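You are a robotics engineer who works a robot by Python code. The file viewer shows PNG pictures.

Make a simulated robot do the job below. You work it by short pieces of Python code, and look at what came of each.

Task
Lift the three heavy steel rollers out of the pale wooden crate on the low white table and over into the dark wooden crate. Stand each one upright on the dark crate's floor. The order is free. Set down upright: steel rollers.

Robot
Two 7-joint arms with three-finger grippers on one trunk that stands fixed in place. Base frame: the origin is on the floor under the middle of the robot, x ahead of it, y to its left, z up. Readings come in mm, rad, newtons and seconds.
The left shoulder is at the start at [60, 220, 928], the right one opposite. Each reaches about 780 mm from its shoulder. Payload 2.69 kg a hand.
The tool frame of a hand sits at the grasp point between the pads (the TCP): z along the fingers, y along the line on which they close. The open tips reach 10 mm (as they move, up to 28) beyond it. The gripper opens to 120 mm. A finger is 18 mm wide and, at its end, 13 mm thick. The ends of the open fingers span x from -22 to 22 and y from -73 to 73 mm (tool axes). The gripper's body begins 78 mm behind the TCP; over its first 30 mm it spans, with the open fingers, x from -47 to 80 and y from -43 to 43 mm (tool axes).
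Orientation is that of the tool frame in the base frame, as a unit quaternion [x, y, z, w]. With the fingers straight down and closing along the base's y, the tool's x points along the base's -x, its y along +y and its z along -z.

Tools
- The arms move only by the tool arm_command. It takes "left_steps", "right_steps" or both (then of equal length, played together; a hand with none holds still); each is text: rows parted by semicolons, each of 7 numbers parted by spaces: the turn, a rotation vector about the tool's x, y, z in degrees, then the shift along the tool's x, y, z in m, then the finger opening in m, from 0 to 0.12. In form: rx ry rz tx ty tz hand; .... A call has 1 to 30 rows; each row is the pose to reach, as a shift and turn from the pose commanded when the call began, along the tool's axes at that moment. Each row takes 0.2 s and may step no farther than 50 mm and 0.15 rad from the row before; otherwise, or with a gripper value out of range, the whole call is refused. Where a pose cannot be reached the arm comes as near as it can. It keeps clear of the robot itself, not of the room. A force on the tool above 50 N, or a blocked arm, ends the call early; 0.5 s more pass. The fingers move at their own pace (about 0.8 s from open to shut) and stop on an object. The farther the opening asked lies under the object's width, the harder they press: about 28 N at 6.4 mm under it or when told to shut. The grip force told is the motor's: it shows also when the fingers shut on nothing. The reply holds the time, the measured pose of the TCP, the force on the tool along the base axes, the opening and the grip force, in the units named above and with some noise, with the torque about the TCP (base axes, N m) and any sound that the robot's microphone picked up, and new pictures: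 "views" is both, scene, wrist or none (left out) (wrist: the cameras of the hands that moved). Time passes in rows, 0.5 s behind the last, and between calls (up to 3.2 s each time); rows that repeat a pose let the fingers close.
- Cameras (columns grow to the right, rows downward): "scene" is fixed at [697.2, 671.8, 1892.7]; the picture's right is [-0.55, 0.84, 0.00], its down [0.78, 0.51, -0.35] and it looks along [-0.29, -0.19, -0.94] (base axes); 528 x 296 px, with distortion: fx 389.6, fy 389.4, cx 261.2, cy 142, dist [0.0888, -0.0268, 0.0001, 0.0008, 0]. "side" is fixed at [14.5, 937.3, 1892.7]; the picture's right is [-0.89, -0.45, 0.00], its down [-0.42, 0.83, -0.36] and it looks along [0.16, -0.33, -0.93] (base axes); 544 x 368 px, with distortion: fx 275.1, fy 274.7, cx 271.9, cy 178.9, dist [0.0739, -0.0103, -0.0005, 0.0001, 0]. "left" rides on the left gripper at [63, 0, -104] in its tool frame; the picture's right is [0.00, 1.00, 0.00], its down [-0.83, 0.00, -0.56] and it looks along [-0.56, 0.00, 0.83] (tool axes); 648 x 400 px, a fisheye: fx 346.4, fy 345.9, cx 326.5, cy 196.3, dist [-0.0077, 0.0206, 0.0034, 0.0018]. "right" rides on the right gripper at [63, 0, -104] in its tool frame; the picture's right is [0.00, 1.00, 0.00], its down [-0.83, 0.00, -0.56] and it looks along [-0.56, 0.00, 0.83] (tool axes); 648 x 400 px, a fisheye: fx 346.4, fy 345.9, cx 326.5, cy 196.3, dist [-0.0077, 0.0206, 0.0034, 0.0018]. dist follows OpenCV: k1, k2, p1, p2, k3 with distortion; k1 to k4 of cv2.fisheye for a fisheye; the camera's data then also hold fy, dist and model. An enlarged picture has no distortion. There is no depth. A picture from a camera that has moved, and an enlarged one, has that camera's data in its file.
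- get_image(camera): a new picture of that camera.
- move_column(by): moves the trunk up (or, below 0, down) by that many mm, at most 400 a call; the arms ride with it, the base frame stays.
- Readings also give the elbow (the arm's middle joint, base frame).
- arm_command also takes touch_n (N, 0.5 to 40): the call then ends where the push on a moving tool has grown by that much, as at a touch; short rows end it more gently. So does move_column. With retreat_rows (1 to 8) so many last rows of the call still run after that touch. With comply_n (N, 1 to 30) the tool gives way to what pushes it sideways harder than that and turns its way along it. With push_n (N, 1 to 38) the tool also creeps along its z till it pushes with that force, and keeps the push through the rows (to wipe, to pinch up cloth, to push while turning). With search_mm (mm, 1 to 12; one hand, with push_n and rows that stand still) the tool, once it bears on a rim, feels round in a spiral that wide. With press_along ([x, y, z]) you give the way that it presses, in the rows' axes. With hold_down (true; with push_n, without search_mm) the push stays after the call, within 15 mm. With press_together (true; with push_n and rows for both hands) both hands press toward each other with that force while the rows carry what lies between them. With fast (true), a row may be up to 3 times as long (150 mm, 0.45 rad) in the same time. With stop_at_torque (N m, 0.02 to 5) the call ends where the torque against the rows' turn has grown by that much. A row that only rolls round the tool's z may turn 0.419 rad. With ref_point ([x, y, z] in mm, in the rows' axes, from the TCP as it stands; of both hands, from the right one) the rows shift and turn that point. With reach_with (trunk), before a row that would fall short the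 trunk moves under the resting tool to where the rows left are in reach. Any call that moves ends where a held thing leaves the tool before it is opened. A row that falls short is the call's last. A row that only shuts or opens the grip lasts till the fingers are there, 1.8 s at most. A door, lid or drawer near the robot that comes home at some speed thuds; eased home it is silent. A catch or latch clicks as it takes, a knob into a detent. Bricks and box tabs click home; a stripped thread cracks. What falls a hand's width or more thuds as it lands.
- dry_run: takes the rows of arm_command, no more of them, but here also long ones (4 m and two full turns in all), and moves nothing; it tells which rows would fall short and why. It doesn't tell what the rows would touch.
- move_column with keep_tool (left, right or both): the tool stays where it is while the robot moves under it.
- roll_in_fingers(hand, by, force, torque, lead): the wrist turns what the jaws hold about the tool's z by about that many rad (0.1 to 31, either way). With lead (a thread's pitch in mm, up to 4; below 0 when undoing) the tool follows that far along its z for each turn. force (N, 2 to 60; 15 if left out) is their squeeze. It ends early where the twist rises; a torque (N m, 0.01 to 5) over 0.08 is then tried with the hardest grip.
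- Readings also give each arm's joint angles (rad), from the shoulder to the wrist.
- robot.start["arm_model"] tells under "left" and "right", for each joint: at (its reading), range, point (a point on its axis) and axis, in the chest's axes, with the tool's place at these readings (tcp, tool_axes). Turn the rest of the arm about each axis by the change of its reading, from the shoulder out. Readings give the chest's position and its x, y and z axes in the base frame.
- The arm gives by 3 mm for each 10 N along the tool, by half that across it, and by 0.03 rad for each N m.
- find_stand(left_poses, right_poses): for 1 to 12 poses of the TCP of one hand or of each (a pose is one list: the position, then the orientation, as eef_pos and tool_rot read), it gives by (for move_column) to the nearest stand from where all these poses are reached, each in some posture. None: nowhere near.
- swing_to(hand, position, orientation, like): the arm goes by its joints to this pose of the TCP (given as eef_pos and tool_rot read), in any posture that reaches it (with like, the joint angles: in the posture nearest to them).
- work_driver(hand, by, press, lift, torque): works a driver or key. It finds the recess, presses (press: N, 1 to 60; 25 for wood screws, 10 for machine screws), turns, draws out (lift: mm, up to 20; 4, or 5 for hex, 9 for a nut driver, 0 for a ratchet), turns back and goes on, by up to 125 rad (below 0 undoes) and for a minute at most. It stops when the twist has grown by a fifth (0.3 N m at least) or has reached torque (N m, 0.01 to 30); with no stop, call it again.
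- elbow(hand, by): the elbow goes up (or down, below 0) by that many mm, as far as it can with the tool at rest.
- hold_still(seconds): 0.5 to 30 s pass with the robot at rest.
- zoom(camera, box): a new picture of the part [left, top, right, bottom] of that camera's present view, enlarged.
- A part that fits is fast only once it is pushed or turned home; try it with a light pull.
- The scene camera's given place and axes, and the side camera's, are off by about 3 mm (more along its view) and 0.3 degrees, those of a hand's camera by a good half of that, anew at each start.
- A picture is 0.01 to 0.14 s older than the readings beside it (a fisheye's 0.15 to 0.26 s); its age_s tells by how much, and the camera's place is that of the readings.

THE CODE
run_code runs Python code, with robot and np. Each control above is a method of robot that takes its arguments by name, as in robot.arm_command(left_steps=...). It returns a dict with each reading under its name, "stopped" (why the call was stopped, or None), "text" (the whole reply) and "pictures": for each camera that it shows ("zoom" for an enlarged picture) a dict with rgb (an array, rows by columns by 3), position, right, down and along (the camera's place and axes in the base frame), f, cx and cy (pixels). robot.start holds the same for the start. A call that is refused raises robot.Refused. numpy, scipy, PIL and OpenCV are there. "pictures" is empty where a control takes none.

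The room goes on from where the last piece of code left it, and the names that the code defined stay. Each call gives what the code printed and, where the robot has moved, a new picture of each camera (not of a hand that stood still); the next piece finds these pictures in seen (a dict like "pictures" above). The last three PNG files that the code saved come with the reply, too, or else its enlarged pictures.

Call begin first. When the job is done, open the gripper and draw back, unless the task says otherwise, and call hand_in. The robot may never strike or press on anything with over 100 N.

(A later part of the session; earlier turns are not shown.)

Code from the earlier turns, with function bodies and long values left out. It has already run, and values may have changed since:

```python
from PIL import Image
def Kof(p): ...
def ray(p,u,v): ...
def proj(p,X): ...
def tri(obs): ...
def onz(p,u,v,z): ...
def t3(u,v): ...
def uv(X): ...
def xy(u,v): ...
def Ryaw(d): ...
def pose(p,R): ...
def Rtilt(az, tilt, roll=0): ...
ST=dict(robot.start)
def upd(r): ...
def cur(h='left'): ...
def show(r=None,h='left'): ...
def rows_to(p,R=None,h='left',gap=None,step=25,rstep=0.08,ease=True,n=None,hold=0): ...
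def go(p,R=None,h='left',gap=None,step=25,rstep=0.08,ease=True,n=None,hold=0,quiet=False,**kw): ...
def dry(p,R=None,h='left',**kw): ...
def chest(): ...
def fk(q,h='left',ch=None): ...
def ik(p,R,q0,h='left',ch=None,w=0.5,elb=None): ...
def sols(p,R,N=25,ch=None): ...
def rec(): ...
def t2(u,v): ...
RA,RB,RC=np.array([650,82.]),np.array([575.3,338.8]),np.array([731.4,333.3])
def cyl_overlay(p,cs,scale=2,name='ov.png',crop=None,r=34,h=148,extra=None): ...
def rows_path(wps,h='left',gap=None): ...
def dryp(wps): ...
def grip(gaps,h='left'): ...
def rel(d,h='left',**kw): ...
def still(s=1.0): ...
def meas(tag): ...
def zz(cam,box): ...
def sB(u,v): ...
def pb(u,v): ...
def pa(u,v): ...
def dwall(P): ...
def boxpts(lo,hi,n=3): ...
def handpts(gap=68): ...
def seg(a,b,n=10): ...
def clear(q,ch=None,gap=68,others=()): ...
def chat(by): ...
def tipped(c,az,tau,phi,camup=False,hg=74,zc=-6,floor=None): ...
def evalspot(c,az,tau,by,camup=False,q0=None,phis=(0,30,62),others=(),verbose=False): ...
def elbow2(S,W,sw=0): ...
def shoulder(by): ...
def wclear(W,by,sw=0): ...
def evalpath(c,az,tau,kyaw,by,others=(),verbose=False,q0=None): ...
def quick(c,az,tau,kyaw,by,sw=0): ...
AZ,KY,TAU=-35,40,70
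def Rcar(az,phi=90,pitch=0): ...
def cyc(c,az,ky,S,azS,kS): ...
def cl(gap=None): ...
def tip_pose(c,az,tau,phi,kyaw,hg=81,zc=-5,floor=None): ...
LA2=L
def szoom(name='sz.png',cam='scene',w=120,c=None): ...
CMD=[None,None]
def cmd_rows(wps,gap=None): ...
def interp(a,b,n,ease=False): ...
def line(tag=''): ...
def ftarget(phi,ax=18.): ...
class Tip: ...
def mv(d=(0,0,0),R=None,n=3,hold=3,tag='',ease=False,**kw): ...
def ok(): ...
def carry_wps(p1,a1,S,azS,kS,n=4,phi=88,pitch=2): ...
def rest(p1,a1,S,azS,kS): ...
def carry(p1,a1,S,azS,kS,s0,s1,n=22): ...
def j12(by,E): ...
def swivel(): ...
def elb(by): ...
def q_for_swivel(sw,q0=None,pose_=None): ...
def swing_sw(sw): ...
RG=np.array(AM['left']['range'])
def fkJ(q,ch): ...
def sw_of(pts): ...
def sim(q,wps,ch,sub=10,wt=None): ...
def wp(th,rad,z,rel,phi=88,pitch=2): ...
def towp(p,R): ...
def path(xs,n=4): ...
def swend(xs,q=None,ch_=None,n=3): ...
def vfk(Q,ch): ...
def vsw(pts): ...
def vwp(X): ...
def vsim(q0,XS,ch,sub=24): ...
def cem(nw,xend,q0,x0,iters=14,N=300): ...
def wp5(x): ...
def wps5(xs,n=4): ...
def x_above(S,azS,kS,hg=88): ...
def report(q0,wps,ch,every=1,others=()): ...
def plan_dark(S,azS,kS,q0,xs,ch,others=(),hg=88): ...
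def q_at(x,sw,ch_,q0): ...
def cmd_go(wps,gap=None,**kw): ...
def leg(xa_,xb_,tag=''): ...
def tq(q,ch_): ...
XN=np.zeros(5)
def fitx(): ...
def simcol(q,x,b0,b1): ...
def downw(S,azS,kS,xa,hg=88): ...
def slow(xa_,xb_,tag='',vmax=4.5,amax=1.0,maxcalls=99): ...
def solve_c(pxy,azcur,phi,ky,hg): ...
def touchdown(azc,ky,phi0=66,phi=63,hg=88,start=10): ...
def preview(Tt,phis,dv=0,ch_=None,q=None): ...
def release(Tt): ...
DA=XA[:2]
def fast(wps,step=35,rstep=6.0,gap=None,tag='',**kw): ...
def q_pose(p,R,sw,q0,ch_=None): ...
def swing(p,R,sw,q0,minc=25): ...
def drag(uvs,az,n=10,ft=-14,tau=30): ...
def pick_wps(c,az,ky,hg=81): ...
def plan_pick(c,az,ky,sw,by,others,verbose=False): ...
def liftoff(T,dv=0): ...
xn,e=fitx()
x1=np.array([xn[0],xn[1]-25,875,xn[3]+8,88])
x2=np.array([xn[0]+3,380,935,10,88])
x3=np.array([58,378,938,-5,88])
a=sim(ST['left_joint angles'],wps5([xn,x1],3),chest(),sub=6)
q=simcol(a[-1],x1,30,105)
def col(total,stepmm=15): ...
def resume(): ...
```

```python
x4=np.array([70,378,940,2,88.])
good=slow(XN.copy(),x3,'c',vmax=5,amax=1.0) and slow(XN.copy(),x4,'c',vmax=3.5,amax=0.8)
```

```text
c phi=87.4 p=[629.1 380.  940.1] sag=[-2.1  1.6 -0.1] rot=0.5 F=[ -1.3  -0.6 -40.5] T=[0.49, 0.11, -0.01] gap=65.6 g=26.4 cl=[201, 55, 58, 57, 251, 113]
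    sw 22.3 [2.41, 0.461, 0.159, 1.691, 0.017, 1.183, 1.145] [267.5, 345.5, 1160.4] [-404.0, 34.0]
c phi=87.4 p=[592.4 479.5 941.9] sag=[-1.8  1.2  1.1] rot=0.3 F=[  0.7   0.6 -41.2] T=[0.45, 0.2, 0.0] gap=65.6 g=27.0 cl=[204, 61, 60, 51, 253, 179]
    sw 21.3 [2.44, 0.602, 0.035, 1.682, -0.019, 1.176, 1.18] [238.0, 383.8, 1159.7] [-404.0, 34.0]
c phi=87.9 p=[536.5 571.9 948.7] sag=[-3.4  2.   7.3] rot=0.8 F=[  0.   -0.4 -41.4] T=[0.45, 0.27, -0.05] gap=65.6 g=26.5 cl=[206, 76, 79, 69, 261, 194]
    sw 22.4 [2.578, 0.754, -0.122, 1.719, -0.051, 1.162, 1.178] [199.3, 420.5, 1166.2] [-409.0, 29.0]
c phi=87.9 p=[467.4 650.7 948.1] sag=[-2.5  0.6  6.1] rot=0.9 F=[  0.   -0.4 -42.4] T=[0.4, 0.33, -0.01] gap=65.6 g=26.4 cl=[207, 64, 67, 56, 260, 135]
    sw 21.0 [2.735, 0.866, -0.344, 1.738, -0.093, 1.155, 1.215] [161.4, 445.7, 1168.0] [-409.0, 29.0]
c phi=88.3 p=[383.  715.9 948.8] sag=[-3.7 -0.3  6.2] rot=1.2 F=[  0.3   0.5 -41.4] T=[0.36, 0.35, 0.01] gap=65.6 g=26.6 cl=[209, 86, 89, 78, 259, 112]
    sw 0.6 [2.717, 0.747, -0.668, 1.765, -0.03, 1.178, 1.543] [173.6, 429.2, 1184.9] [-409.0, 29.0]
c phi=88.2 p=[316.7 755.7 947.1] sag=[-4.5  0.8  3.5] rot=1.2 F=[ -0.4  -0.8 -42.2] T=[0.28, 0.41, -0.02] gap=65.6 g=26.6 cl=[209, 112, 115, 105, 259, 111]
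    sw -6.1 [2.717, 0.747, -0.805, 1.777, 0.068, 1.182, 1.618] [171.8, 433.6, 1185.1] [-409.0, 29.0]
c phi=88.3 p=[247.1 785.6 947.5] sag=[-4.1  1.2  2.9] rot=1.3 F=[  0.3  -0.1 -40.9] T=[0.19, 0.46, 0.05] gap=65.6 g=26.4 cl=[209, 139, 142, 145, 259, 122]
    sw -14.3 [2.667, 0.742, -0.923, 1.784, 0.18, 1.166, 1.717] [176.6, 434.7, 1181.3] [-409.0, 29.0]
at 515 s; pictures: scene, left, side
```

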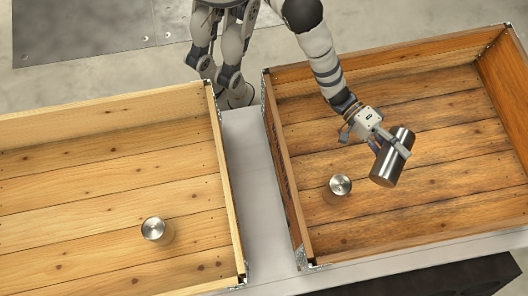

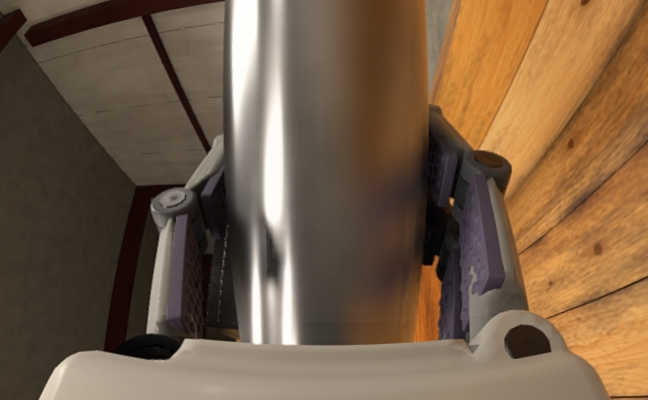

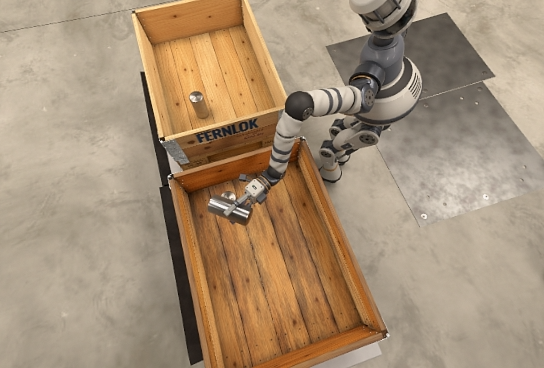

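```python
RG0=RG.copy()
def plan_set(c,az,k,by,others,verbose=False,hg=86):
    global RG
    RG=RG0.copy(); RG[0,1]=2.72
    try:
        q=np.array(ST['left_joint angles']); q[0]=min(q[0],2.719); b0=-ST['trunk travel left (down, up)'][0]-300
        q=simcol(q,XN,b0,by) if abs(by-b0)>3 else q
        ch_=chat(by); xa_=x_above(c,az,k,hg); xa_[2]=900
        w=wps5([XN,xa_],3)+downw(c,az,k,xa_,hg); w.append((w[-1][0]+[0,0,120],w[-1][1]))
        qq=sim(q,w,ch_,sub=6); cs=[clear(q,ch_,others=others,gap=(115 if i>=len(qq)-2 else 68)) for i,q in enumerate(qq)]
        if verbose:
            for q,c_ in zip(qq,cs): print('    ',q.round(2).tolist(),sw_of(fkJ(q,ch_)[2]),list(c_.values()))
        return min(min(v for k,v in c_.items() if k!='floor') for c_ in cs),[sw_of(fkJ(q,ch_)[2]) for q in (qq[2],qq[7],qq[-2])],round(float(max(q[1] for q in qq)),2),round(float(min(q[3] for q in qq)),2)
    finally: RG=RG0.copy()
out=[]
for by in [55,80,109]:
    for c in [(680,420),(665,435)]:
        for az in [75,85,95]:
            for k in [15,30]:
                out.append((*plan_set(xy(*c),az,k,by,[DA]),by,c,az,k))
out.sort(key=lambda r:-r[0])
for o in out[:12]: print(o)
```

```text
(51, [-12.6, -7.5, -26.9], 1.17, 1.41, 109, (665, 435), 95, 30)
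(50, [-24.9, -19.3, -44.3], 1.04, 1.55, 80, (665, 435), 95, 30)
(48, [-10.9, -10.2, -28.0], 1.09, 1.37, 109, (680, 420), 95, 30)
(47, [-25.9, -16.7, -46.1], 1.13, 1.57, 80, (680, 420), 85, 30)
(41, [-15.5, -4.9, -27.6], 1.25, 1.44, 109, (680, 420), 85, 30)
(39, [-23.9, -21.6, -44.6], 0.95, 1.51, 80, (680, 420), 95, 30)
(36, [-27.3, -11.2, -43.0], 1.25, 1.6, 80, (665, 435), 85, 30)
(35, [-37.7, -27.0, -58.9], 1.14, 1.67, 55, (680, 420), 75, 30)
(35, [-37.6, -31.3, -60.4], 1.03, 1.69, 55, (665, 435), 85, 30)
(34, [-27.3, -10.5, -37.5], 1.25, 1.51, 80, (680, 420), 95, 15)
(28, [-29.0, -6.4, -40.2], 1.35, 1.58, 80, (680, 420), 75, 30)
(23, [-37.0, -34.6, -62.1], 0.93, 1.66, 55, (680, 420), 85, 30)
at 515 s; pictures: none, as the robot has not moved
```

```python
S=xy(675,425); azS,kS=95,30; HG=86; OTH=[DA]
print(plan_set(S,azS,kS,109,[DA],True))
xa=x_above(S,azS,kS,HG); xa[2]=900; xl=xa.copy(); xl[2]=785; print(xa)
good=slow(XN.copy(),xa,'dn',vmax=3.5,amax=0.8) and slow(XN.copy(),xl,'dn',vmax=3.5,amax=0.8)
```

```text
[2.61, 0.78, -0.87, 1.81, 0.39, 1.23, 1.63] -14.0 [210, 124, 127, 152, 241, 125]
     [2.6, 0.8, -0.85, 1.87, 0.59, 1.29, 1.58] -13.1 [209, 109, 112, 155, 228, 127]
     [2.59, 0.83, -0.83, 1.92, 0.77, 1.36, 1.56] -11.4 [207, 88, 91, 117, 214, 142]
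     [2.48, 0.94, -0.7, 1.84, 0.76, 1.42, 1.55] -8.9 [196, 76, 79, 115, 178, 120]
     [2.34, 1.04, -0.53, 1.75, 0.74, 1.48, 1.54] -5.7 [181, 71, 77, 115, 141, 108]
     [2.13, 1.12, -0.31, 1.64, 0.71, 1.52, 1.51] -2.5 [161, 65, 77, 115, 104, 105]
     [1.77, 1.08, -0.05, 1.47, 0.8, 1.31, 1.2] -7.7 [128, 60, 77, 101, 19, 106]
     [1.75, 1.06, -0.05, 1.44, 0.81, 1.25, 1.1] -9.5 [125, 63, 82, 106, 10, 102]
     [1.94, 1.03, -0.27, 1.47, 0.77, 1.07, 0.74] -12.2 [148, 83, 103, 132, 29, 94]
     [1.97, 0.94, -0.39, 1.43, 0.77, 0.89, 0.42] -19.2 [153, 83, 108, 168, 38, 87]
     [1.88, 0.83, -0.45, 1.38, 0.78, 0.78, 0.15] -27.9 [142, 66, 99, 162, 38, 55]
     [2.36, 0.69, -0.84, 1.68, 0.67, 0.69, 0.16] -26.7 [199, 116, 119, 162, 158, 82]
(55, [-11.4, -9.5, -27.9], 1.12, 1.38)
[ 72.  328.1 900.   34.2  88. ]
dn phi=88.2 p=[195.5 779.4 934. ] sag=[-3.5 -0.1  2.7] rot=1.2 F=[ -0.7   0.3 -40.6] T=[0.14, 0.5, 0.0] gap=65.6 g=26.4 cl=[208, 129, 132, 156, 245, 130]
    sw -14.3 [2.653, 0.756, -0.909, 1.847, 0.382, 1.213, 1.653] [174.1, 434.5, 1178.0] [-409.0, 29.0]
dn phi=88.1 p=[142.5 767.  919.3] sag=[-3.7  1.2  1.4] rot=1.2 F=[  0.    0.1 -41. ] T=[0.03, 0.52, 0.0] gap=65.6 g=26.6 cl=[207, 110, 113, 154, 231, 132]
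    sw -13.5 [2.641, 0.782, -0.887, 1.901, 0.578, 1.274, 1.609] [171.8, 440.5, 1172.0] [-409.0, 29.0]
dn phi=88.1 p=[ 93.1 743.5 906.3] sag=[-1.3  0.2  1.7] rot=1.1 F=[ -0.4   0.3 -41.5] T=[-0.07, 0.47, -0.01] gap=65.6 g=26.1 cl=[206, 89, 92, 116, 218, 146]
    sw -12.0 [2.634, 0.813, -0.86, 1.95, 0.766, 1.339, 1.581] [164.2, 445.1, 1163.4] [-409.0, 29.0]
dn phi=88.1 p=[ 92.3 743.5 849.1] sag=[-2.1  0.2  2. ] rot=1.1 F=[ -0.9   0.  -41.1] T=[-0.1, 0.48, 0.01] gap=65.6 g=26.2 cl=[188, 73, 76, 114, 161, 115]
    sw -7.9 [2.456, 0.974, -0.656, 1.824, 0.75, 1.438, 1.574] [160.2, 472.6, 1114.1] [-409.0, 29.0]
dn phi=88.1 p=[ 93.6 742.8 791.4] sag=[-0.8 -0.5  1.8] rot=1.1 F=[ -0.4  -0.2 -40.9] T=[-0.1, 0.51, -0.01] gap=65.6 g=26.3 cl=[161, 65, 75, 114, 103, 107]
    sw -2.5 [2.173, 1.121, -0.337, 1.662, 0.707, 1.517, 1.532] [145.6, 488.4, 1058.4] [-409.0, 29.0]
at 541 s; pictures: scene, left, side
```

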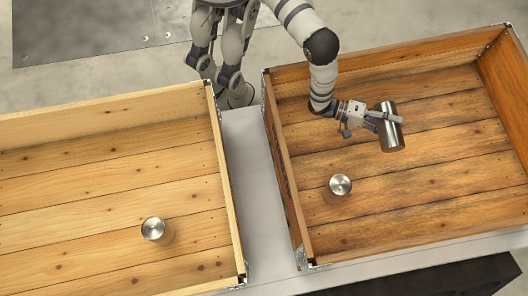

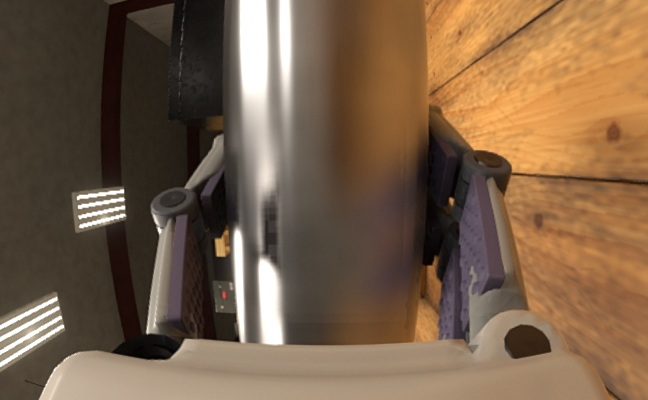

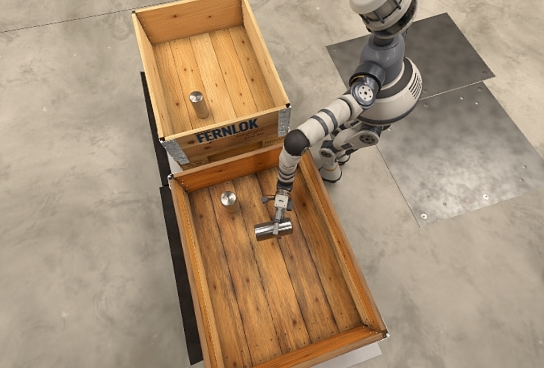

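```python
def pretouch(S,azS,kS,hg):
    p66,R66=tip_pose(S,azS,TAU,66,kS,hg=hg); sag=cur()[0][2]-CMD[0][2]
    tgt=(p66+[0,0,28-sag],R66); st=(CMD[0].copy(),CMD[1]); mid=interp(st,tgt,2)[0]
    mv(mid[0]-CMD[0],mid[1],n=20,ease=True,tag='m1')
    if ok(): mv(tgt[0]-CMD[0],tgt[1],n=20,ease=True,tag='m2')
    return azS+kS*np.sin(np.radians(66))/np.sin(np.radians(62))
def touchdown(azc,ky,phi0=66,phi=62,hg=88,start=6):
    c,az=solve_c(CMD[0][:2],azc,phi0,ky,hg)
    Tt=Tip(c,az,ky,hg=hg); p,R=Tt.nom(phi); sag=cur()[0][2]-CMD[0][2]
    mv(p+[0,0,start-sag]-CMD[0],R,n=14,ease=True,tag='near')
    for i in range(16):
        if ST['stopped'] or ST['left_contact_force'][2]>-38.7: break
        mv([0,0,-1.5],n=3,tag='dn')
    Tt.phi=phi; Tt.off=CMD[0]-p; print('contact z - nominal',cur()[0][2]-p[2])
    return Tt
azc=pretouch(S,azS,kS,HG)
if ok(): T=touchdown(azc,kS,hg=HG)
szoom(w=140);
```

```text
m1 phi=77.3 p=[ 93.1 740.9 758.2] sag=[ 1.2 -0.6  0.4] rot=1.4 F=[ -0.1   0.1 -41.4] T=[-0.05, 0.5, -0.02] gap=65.6 g=27.0 cl=[152, 63, 75, 106, 66, 105]
m2 phi=66.4 p=[ 89.7 739.1 726.3] sag=[ 0.2 -0.5  0.4] rot=1.2 F=[ -1.1   0.4 -41. ] T=[-0.03, 0.48, -0.01] gap=65.6 g=26.8 cl=[141, 62, 76, 100, 32, 106]
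near phi=62.7 p=[ 92.5 742.4 710.4] sag=[-0.2 -1.   0.8] rot=1.4 F=[  0.   -1.2 -41.6] T=[-0.03, 0.49, -0.04] gap=65.6 g=26.4 cl=[131, 63, 79, 103, 15, 104]
dn phi=62.7 p=[ 93.5 742.2 709.7] sag=[ 0.8 -1.2  1.6] rot=1.4 F=[  0.5   0.  -40.6] T=[-0.04, 0.49, 0.02] gap=65.6 g=26.4 cl=[130, 63, 79, 103, 14, 104]
dn phi=62.7 p=[ 93.4 742.9 709.5] sag=[ 0.7 -0.5  2.9] rot=1.4 F=[ -0.3  -0.8 -41.1] T=[-0.03, 0.45, 0.01] gap=65.6 g=26.3 cl=[129, 63, 79, 103, 13, 104]
dn phi=62.7 p=[ 92.6 741.7 705.3] sag=[-0.1 -1.7  0.2] rot=1.4 F=[ -0.2   0.5 -40.5] T=[-0.03, 0.45, 0.0] gap=65.6 g=26.1 cl=[127, 62, 78, 102, 11, 105]
dn phi=62.7 p=[ 93.  742.2 704.5] sag=[ 0.3 -1.2  0.9] rot=1.4 F=[  0.1   0.3 -41.4] T=[-0.05, 0.48, 0.01] gap=65.6 g=26.6 cl=[127, 63, 79, 103, 9, 103]
dn phi=62.6 p=[ 94.3 742.3 702.4] sag=[ 1.6 -1.1  0.3] rot=1.5 F=[  1.    0.9 -41.1] T=[0.0, 0.46, 0.01] gap=65.6 g=26.3 cl=[125, 62, 79, 103, 8, 104]
dn phi=62.6 p=[ 94.9 742.3 702.4] sag=[ 2.2 -1.1  1.8] rot=1.5 F=[ -0.3  -0.4 -41.3] T=[-0.03, 0.46, -0.02] gap=65.6 g=26.5 cl=[124, 62, 79, 103, 6, 104]
dn phi=62.6 p=[ 92.9 744.  701.2] sag=[0.2 0.6 2.1] rot=1.5 F=[ -0.7   0.6 -40.7] T=[-0.04, 0.45, 0.0] gap=65.6 g=26.3 cl=[123, 62, 80, 103, 5, 104]
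dn phi=63.0 p=[ 93.6 742.  698.4] sag=[ 0.9 -1.4  0.8] rot=1.7 F=[  0.7  -0.1 -38.9] T=[0.08, 0.27, 0.03] gap=65.6 g=26.9 cl=[122, 62, 79, 104, 4, 103]
dn phi=63.0 p=[ 93.6 741.9 698.3] sag=[ 0.9 -1.5  2.2] rot=1.7 F=[ -1.4  -0.5 -32.5] T=[0.16, 0.13, 0.03] gap=66.1 g=26.8 cl=[123, 63, 81, 105, 5, 102]
contact z - nominal -5.685095934210949
at 567 s; pictures: scene, left, side, sz.png
```

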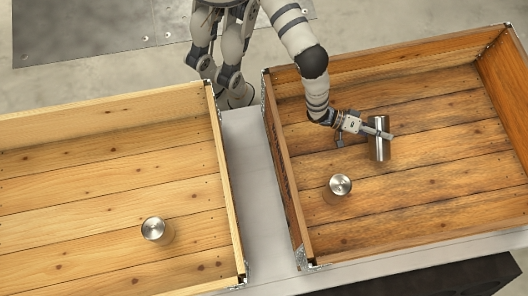

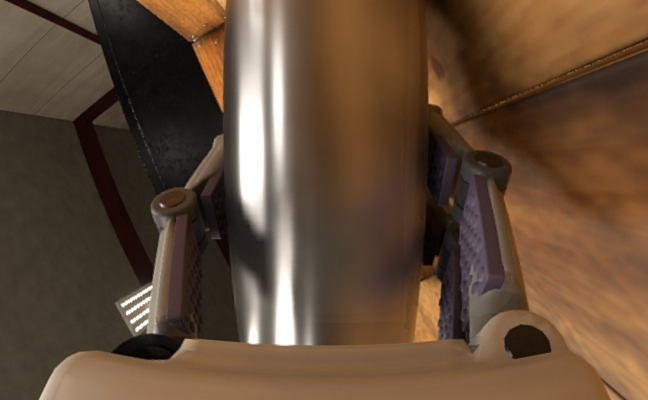

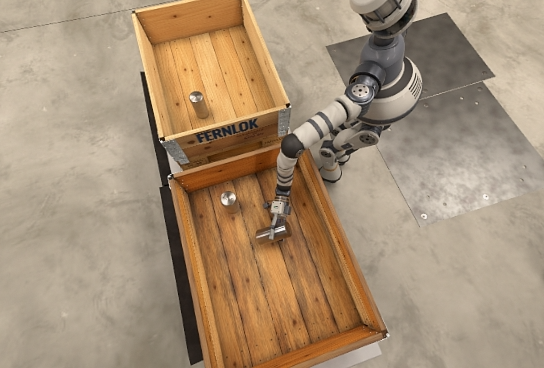

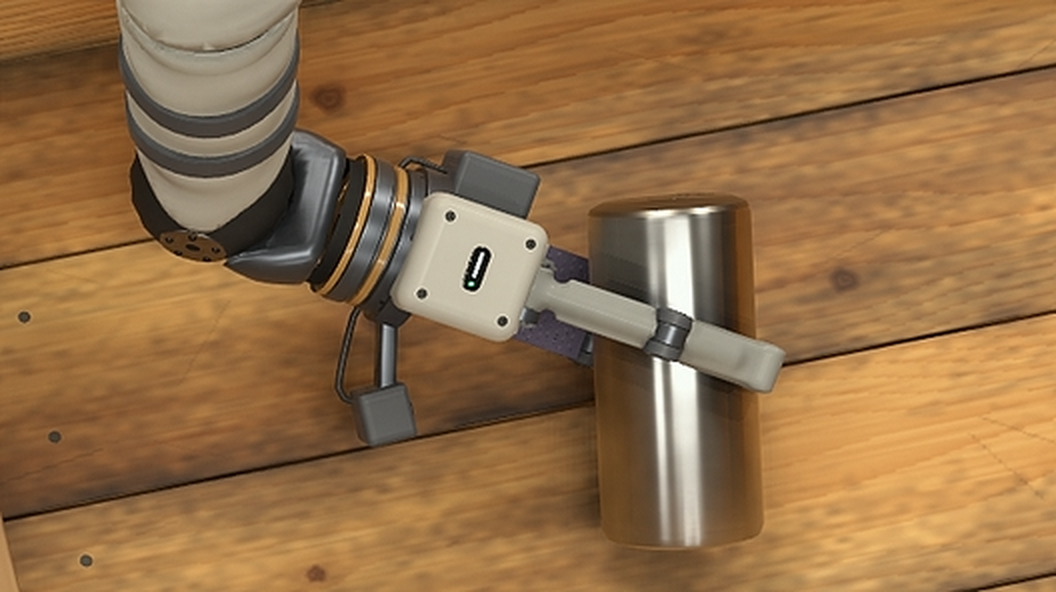

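```python
good=True
for ph in [59,56,52,48,44,40,35,30,25,20,15,10,6,3,0]:
    good=T.step(ph,ft=ftarget(ph,17))
    if not good: break
print(swivel(),ST['left_joint angles'],ST['trunk travel left (down, up)'])
szoom(w=160);
```

```text
[59 off=[-0.1 -0.  -7.8]] phi=60.1 p=[ 96.8 744.4 702.9] sag=[ 1.6 -1.8  3.7] rot=1.5 F=[ -1.7  -1.2 -33.7] T=[0.17, 0.14, 0.0] gap=65.4 g=26.1 cl=[127, 64, 82, 106, 8, 102]
[56 off=[-0.2 -0.1 -8.3]] phi=57.2 p=[ 98.7 747.6 705.2] sag=[ 0.9 -1.5  3.7] rot=1.6 F=[ -1.8  -0.7 -31.3] T=[0.17, 0.08, 0.01] gap=65.4 g=26.2 cl=[131, 67, 85, 110, 11, 100]
[52 off=[-0.3 -0.2 -8.8]] phi=53.4 p=[101.1 751.7 709.7] sag=[-0.5 -1.4  5.4] rot=1.9 F=[ -1.8  -2.9 -28.5] T=[0.02, 0.02, -0.1] gap=65.4 g=26.6 cl=[134, 70, 88, 113, 13, 99]
[48 off=[-0.5 -0.4 -9.3]] phi=49.7 p=[105.3 754.6 713.5] sag=[-0.4 -2.3  6.6] rot=2.0 F=[ -1.9  -1.1 -24.9] T=[0.15, -0.11, -0.09] gap=65.4 g=26.0 cl=[138, 73, 91, 117, 16, 99]
[44 off=[-0.6 -0.4 -9.5]] phi=45.8 p=[110.6 758.9 714.5] sag=[ 0.5 -1.8  5.2] rot=2.0 F=[ -3.1  -0.5 -22.8] T=[0.17, -0.11, 0.0] gap=65.4 g=26.3 cl=[142, 77, 95, 123, 20, 97]
[40 off=[-0.8 -0.5 -9.6]] phi=41.6 p=[115.3 762.8 716.8] sag=[ 0.5 -1.7  5.3] rot=1.7 F=[ -2.4  -1.1 -20.8] T=[0.19, -0.07, 0.0] gap=65.4 g=25.8 cl=[145, 80, 99, 129, 24, 95]
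[35 off=[-1.  -0.6 -9.6]] phi=36.9 p=[120.7 767.8 720.1] sag=[-0.5 -1.1  6.3] rot=2.1 F=[ -2.2  -0.9 -12.1] T=[0.06, -0.26, -0.03] gap=65.4 g=26.4 cl=[149, 86, 104, 137, 30, 94]
[30 off=[-1.1 -0.6 -8.4]] phi=31.6 p=[128.8 771.7 721.8] sag=[ 0.8 -1.1  5.2] rot=1.7 F=[ -2.6   0.9 -12.4] T=[0.25, -0.06, 0.02] gap=65.4 g=26.1 cl=[151, 86, 109, 146, 34, 93]
[25 off=[-1.3 -0.6 -7.5]] phi=26.7 p=[135.9 773.7 724. ] sag=[ 0.7 -2.6  5.5] rot=1.7 F=[ -1.2   0.9 -12.8] T=[0.04, -0.07, -0.01] gap=65.4 g=26.3 cl=[151, 85, 110, 155, 36, 93]
[20 off=[-1.4 -0.5 -6.7]] phi=21.8 p=[142.5 777.5 724.9] sag=[-0.4 -1.6  5.3] rot=2.0 F=[  1.6   0.7 -12.9] T=[0.05, -0.08, -0.02] gap=65.4 g=26.4 cl=[152, 84, 110, 164, 37, 90]
[15 off=[-1.3 -0.4 -6. ]] phi=16.2 p=[152.3 780.2 724.7] sag=[ 1.4 -1.   4.7] rot=1.4 F=[  2.4   0.2 -16. ] T=[0.04, 0.02, 0.03] gap=65.4 g=26.2 cl=[152, 80, 108, 173, 38, 85]
[10 off=[-1.1 -0.4 -5.8]] phi=11.4 p=[160.5 781.7 723.2] sag=[ 1.3 -0.7  4. ] rot=1.5 F=[  2.    0.4 -18.8] T=[-0.02, 0.2, 0.03] gap=65.4 g=25.8 cl=[150, 77, 106, 170, 38, 81]
[6 off=[-1.  -0.4 -6.1]] phi=7.2 p=[167.2 781.5 722.8] sag=[ 1.4 -1.3  5.2] rot=1.3 F=[  2.6   1.  -18.8] T=[-0.02, 0.22, 0.04] gap=65.4 g=25.5 cl=[148, 72, 103, 166, 38, 77]
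[3 off=[-0.8 -0.3 -6.3]] phi=4.0 p=[172.8 783.  722. ] sag=[2.  0.2 5.9] rot=1.0 F=[  4.1   4.1 -15.4] T=[-0.03, 0.18, 0.0] gap=65.4 g=25.9 cl=[144, 68, 101, 164, 37, 75]
[0 off=[-0.5 -0.  -6.1]] phi=1.5 p=[176.5 783.7 719.6] sag=[0.7 1.  4.7] rot=1.6 F=[  3.8   3.2 -16.9] T=[-0.11, 0.22, 0.03] gap=65.4 g=25.8 cl=[142, 66, 100, 162, 37, 73]
-29.1 [1.874, 0.824, -0.456, 1.388, 0.757, 0.768, 0.202] [-409.0, 29.0]
at 588 s; pictures: scene, left, side, sz.png
```

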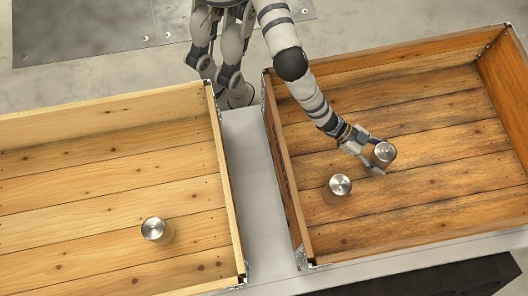

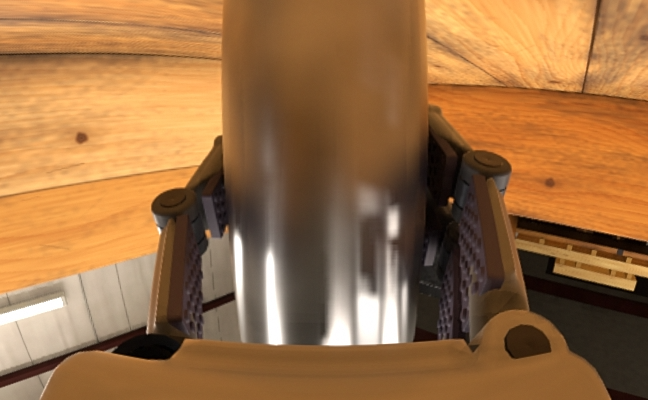

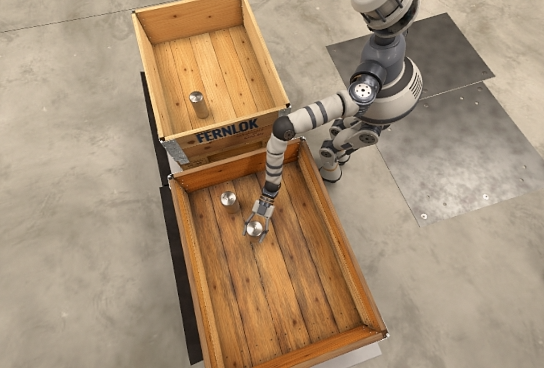

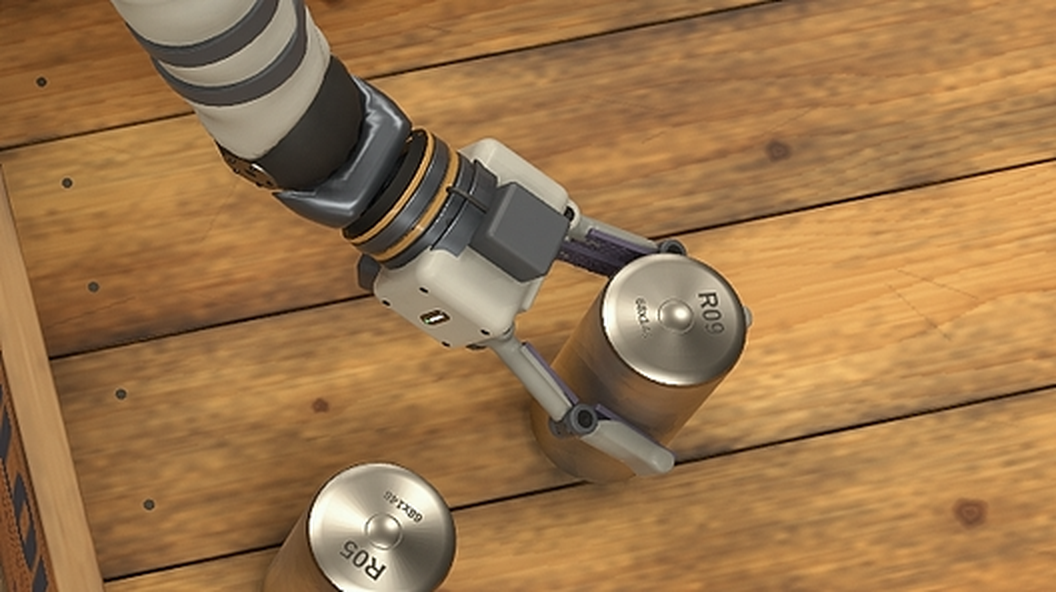

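```python
def release(Tt,ph0=-1):
    for i in range(3):
        Tt.step(ph0,ft=-3)
        if ST['stopped']: return False
    cmd_go([tuple(CMD)]*2,gap=0.062); cmd_go([tuple(CMD)]*3,gap=0.072); line('open1')
    cmd_go([tuple(CMD)]*2,gap=0.09); cmd_go([tuple(CMD)]*3,gap=0.112); line('open2')
    mv([0,0,40],n=6,ease=True,tag='up',touch_n=6)
    if not ST['stopped']: mv([0,0,85],n=8,ease=True,tag='up')
    return not ST['stopped']
pS=cur()[0].copy()
release(T)
zB2=szoom(w=140,c=[*pS[:2],780])
```

```text
[-1 off=[-0.3  0.2 -8.2]] phi=0.4 p=[178.3 784.9 719.3] sag=[0.6 2.1 7. ] rot=1.4 F=[  2.8   6.9 -10.1] T=[-0.16, 0.19, -0.04] gap=65.4 g=26.4 cl=[139, 64, 99, 162, 36, 72]
[-1 off=[-0.1  0.7 -9.2]] phi=0.2 p=[179.2 785.8 718.7] sag=[1.3 2.5 7.5] rot=1.2 F=[ 3.4  7.1 -9.6] T=[-0.1, 0.34, -0.05] gap=65.4 g=25.9 cl=[138, 64, 99, 162, 36, 72]
[-1 off=[  0.2   1.2 -10.2]] phi=0.1 p=[179.3 785.9 718.7] sag=[1.2 2.1 8.5] rot=1.1 F=[ 3.1  6.6 -6.7] T=[-0.11, 0.37, -0.03] gap=65.4 g=25.5 cl=[137, 64, 100, 162, 36, 72]
open1 phi=0.2 p=[178.7 786.  721.5] sag=[ 0.6  2.2 11.3] rot=1.3 F=[-0.7 -0.6  0.7] T=[-0.01, 0.01, 0.01] gap=71.6 g=0.1 cl=[140, 65, 99, 162, 38, 71]
open2 phi=0.2 p=[178.6 785.9 721.5] sag=[ 0.5  2.1 11.3] rot=1.3 F=[ 0.9 -0.2 -0.5] T=[-0.02, 0.01, -0.01] gap=111.7 g=0.0 cl=[140, 65, 99, 162, 38, 54]
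up phi=-0.1 p=[178.4 784.1 752.7] sag=[0.3 0.3 2.5] rot=0.9 F=[ 0.1  0.5 -0.3] T=[0.01, 0.01, -0.01] gap=111.7 g=0.2 cl=[163, 76, 98, 161, 69, 53]
up phi=-0.1 p=[175.8 785.3 836.2] sag=[-2.3  1.5  1. ] rot=0.9 F=[-0.4 -0.3 -0.2] T=[-0.02, -0.02, -0.02] gap=111.7 g=0.1 cl=[199, 115, 118, 162, 154, 80]
at 603 s; pictures: scene, left, side, sz.png
```

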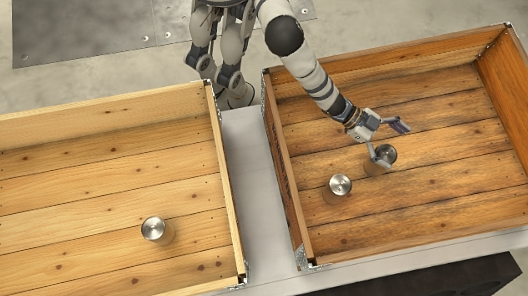

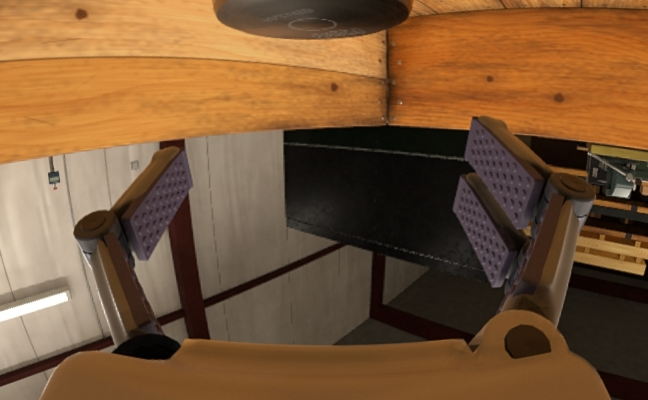

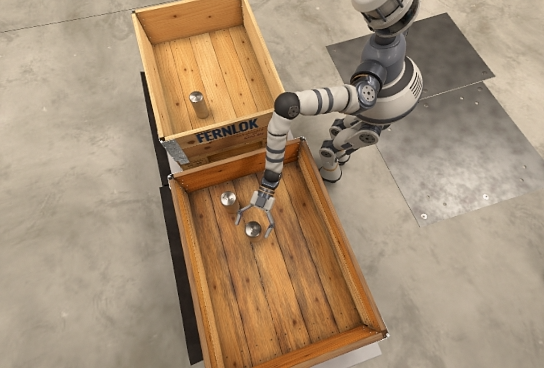

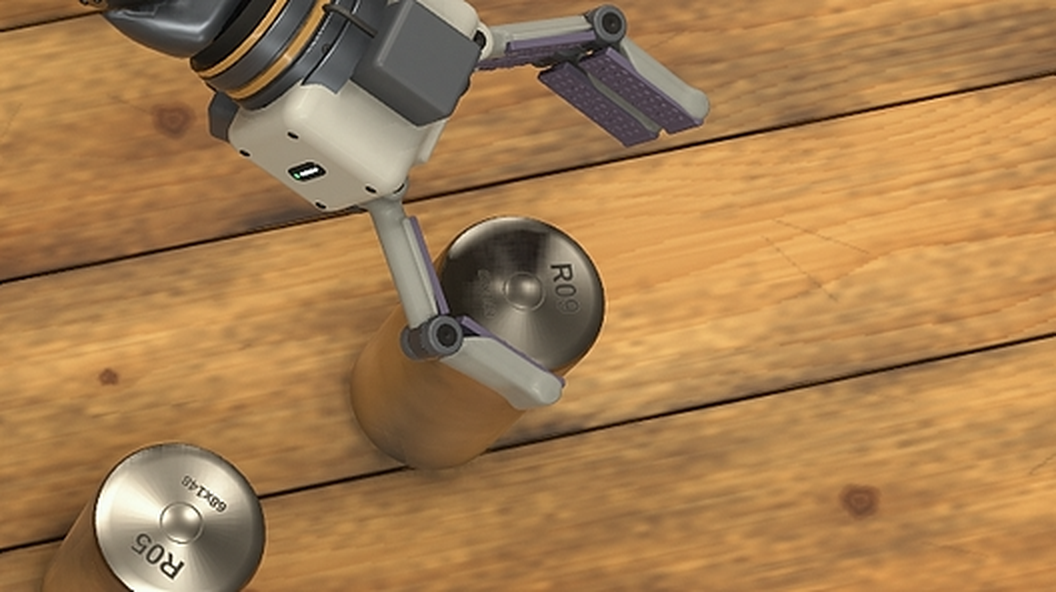

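```python
DB=onz(zB2,*t2(523,290),783)[:2]; print('B',DB,uv(DB))
zC=robot.zoom(camera='scene',box=[118,210,198,255])['pictures']['zoom']
OTH=[DA,DB,RC]
AZ,KY=33,35
p,R=tip_pose(RC,AZ,TAU,0,KY)
w=[([178,770,930],Rtilt(90,72)),([400,690,930],Rtilt(65,72)),([600,520,930],Rtilt(45,72)),(p+[-15,0,190],R)]
t=robot.dry_run(left_steps=cmd_rows(w))['text']; print(t)
if t.startswith('every') and fast(w,gap=0.12,tag='back'):
    r=upd(robot.move_column(by=-90,keep_tool='left')); show(r); line()
```

```text
B [178.2 776.9] [675.4 423.3]
every row is in reach
back phi=0.4 p=[719.  336.5 918.7] sag=[-1.6  0.5 12.7] rot=1.0 F=[ 0.4 -0.1  0.5] T=[-0.03, -0.02, -0.03] gap=119.4 g=0.0 cl=[203, 170, 174, 135, 232, 110]
    sw -35.0 [2.1, -0.251, -0.564, 0.951, 1.702, 0.291, -0.878] [305.8, 162.4, 1100.8] [-411.0, 27.0]
t=610.1 stop=None p=[719.3 336.8 918.4] uv=[ 746.8 -270.5] z=[0.793, 0.511, -0.331] y=[-0.545, 0.838, -0.014]
   F=[0.3, -0.8, 0.5] T=[-0.03, -0.02, 0.0] gap=119.4 grip=0.1 q=[2.653, -0.323, -0.538, 1.237, 1.721, 0.187, -0.949] elb=[304.3, 140.5, 1084.1] chest=[37.6, 0.5, 960.3] trav=[-321.0, 117.0]
   >> ['stops so far: 4, the hardest at 55 N']
 phi=0.8 p=[719.3 336.8 918.4] sag=[-1.3  0.8 12.4] rot=1.0 F=[ 0.3 -0.8  0.5] T=[-0.03, -0.02, 0.0] gap=119.4 g=0.1 cl=[137, 163, 173, 134, 233, 111]
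at 610 s; pictures: scene, right, left, side, 562_zoom.png
```

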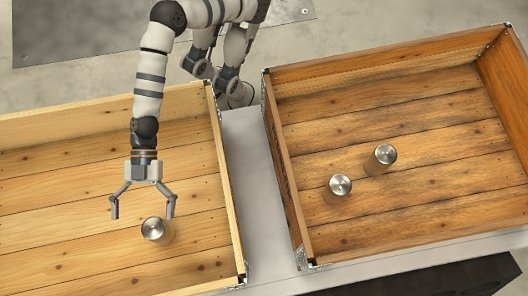

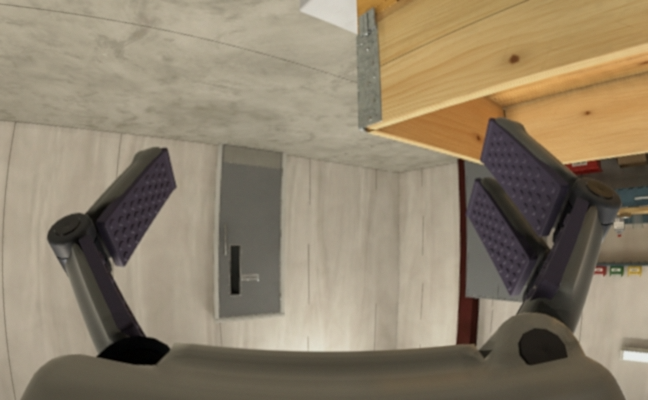

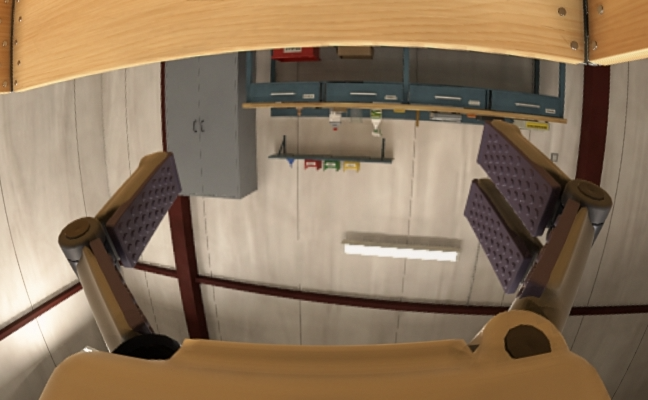

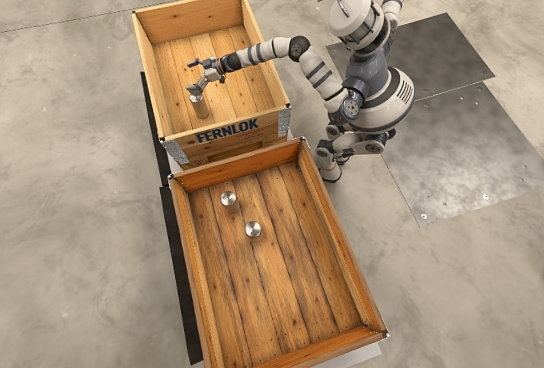

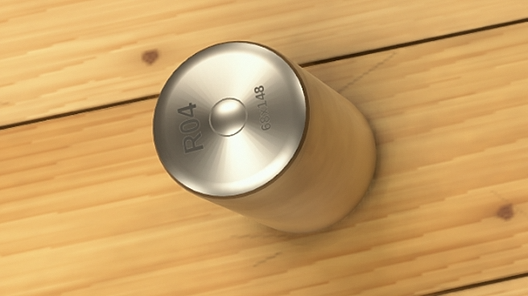

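```python
CMD[:]=cur()
print(onz(zC,228,117,783))
RC=np.array([732.0,333.6]); OTH=[DA,DB,RC]
out=[]
for az in [25,30,35,40]:
    for ky in [25,30,35,40]:
        for sw in [-5,-12,-20]:
            out.append((*plan_pick(RC,az,ky,sw,20,[]),az,ky,sw))
out.sort(key=lambda r:-r[0])
for o in out[:8]: print(o)
```

```text
[731.3 332.9 783. ]
(34, -6.7, 0.71, 40, 25, -5)
(33, -8.5, 0.94, 30, 35, -20)
(33, -2.1, 0.94, 30, 40, -12)
(33, -6.8, 0.84, 35, 30, -12)
(33, 0.3, 0.84, 35, 35, -5)
(30, -4.6, 1.0, 25, 40, -20)
(30, -14.0, 0.84, 35, 25, -20)
(28, -10.8, 0.84, 35, 35, -12)
at 610 s; pictures: none, as the robot has not moved
```

```python
AZ,KY=30,38
p,R=tip_pose(RC,AZ,TAU,0,KY)
if swing(p+[0,0,155],R,-15,[2.55,-0.1,-0.2,1.25,1.0,0.4,-0.5]):
    OTH=[DA,DB]
    qq=report(ST['left_joint angles'],[(p,R)]+pick_wps(RC,AZ,KY),chest())
    if min(min(list(clear(q,gap=120).values())[:4]) for q in qq)>20:
        fast([(p+[0,0,105],R)],step=15,tag='dn')
        fast([(p+[0,0,40],R)],step=10,tag='dn',touch_n=5) and fast([(p,R)],step=10,tag='dn',touch_n=5)
        L=robot.get_image(camera='left')['pictures']['left']
        Image.fromarray(np.vstack([LA2['rgb'][:200],L['rgb'][:200]])).resize((1296,800),Image.LANCZOS).save('cmp.png')
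```

```text
like [2.59, -0.11, -0.24, 1.14, 1.29, 0.37, -0.83] 0.0
[111, 104, 98, 92, 87, 82, 78, 74, 70, 67, 65]
swing phi=0.1 p=[736.4 336.  871.1] sag=[ 0.1 -0.1  0.1] rot=0.3 F=[0.9 0.  0.1] T=[0.04, 0.02, 0.0] gap=119.4 g=0.1 cl=[131, 145, 154, 122, 188, 65]
    sw -14.6 [2.608, -0.112, -0.23, 1.154, 1.292, 0.374, -0.833] [320.5, 194.9, 1072.4] [-321.0, 117.0] None
   [2.21, -0.07, -0.21, 0.94, 1.01, 0.52, -0.51] sw -13.0 [736.3 336.1 716. ] [67, 56, 120, 120, 33]
   [2.23, -0.02, -0.12, 0.96, 1.11, 0.65, -0.27] sw -7.1 [720.9 362.8 721.6] [70, 53, 117, 112, 34]
   [2.22, -0.01, -0.06, 1.02, 1.1, 0.83, 0.13] sw -3.9 [694.9 379.5 717.3] [68, 46, 112, 89, 25]
   [2.19, -0.01, -0.04, 1.04, 1.09, 0.95, 0.38] sw -2.7 [678.  384.2 710. ] [61, 39, 105, 79, 15]
   [2.15, -0.02, -0.03, 1.04, 1.08, 1.03, 0.57] sw -2.0 [666.1 385.9 702.6] [52, 32, 100, 74, 6]
   [2.2, -0.02, -0.04, 1.1, 1.03, 1.07, 0.72] sw -2.4 [666.1 385.9 722.6] [63, 37, 98, 75, 27]
   [2.3, -0.02, -0.04, 1.22, 0.93, 1.19, 1.1] sw -2.4 [666.1 385.9 782.6] [86, 49, 95, 83, 92]
   [2.7, -0.01, -0.03, 1.42, 0.99, 1.07, 0.92] sw -1.6 [666.1 385.9 930. ] [132, 119, 121, 96, 240]
dn phi=0.2 p=[737.2 336.3 822. ] sag=[0.9 0.2 1. ] rot=0.4 F=[-0.3  0.1  0. ] T=[0.01, 0.0, -0.01] gap=119.4 g=0.2 cl=[124, 114, 131, 113, 138, 431]
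    sw -13.7 [2.498, -0.099, -0.216, 1.129, 1.126, 0.428, -0.653] [333.6, 198.1, 1042.0] [-321.0, 117.0]
dn phi=0.1 p=[736.4 336.3 756.1] sag=[0.1 0.2 0.1] rot=0.3 F=[-0.3  0.1  0.2] T=[0.02, 0.02, 0.0] gap=119.4 g=0.1 cl=[93, 79, 120, 115, 72, 430]
    sw -12.5 [2.335, -0.082, -0.199, 1.047, 1.019, 0.497, -0.534] [343.2, 198.7, 996.4] [-321.0, 117.0]
dn phi=0.1 p=[736.  336.2 715.5] sag=[-0.3  0.1 -0.5] rot=0.3 F=[-0.4 -0.4 -0.3] T=[0.0, 0.02, 0.02] gap=119.4 g=0.1 cl=[68, 57, 120, 114, 33, 429]
    sw -12.2 [2.215, -0.068, -0.195, 0.948, 1.005, 0.524, -0.515] [352.4, 205.7, 960.2] [-321.0, 117.0]
at 618 s; pictures: scene, left, side, cmp.png
```

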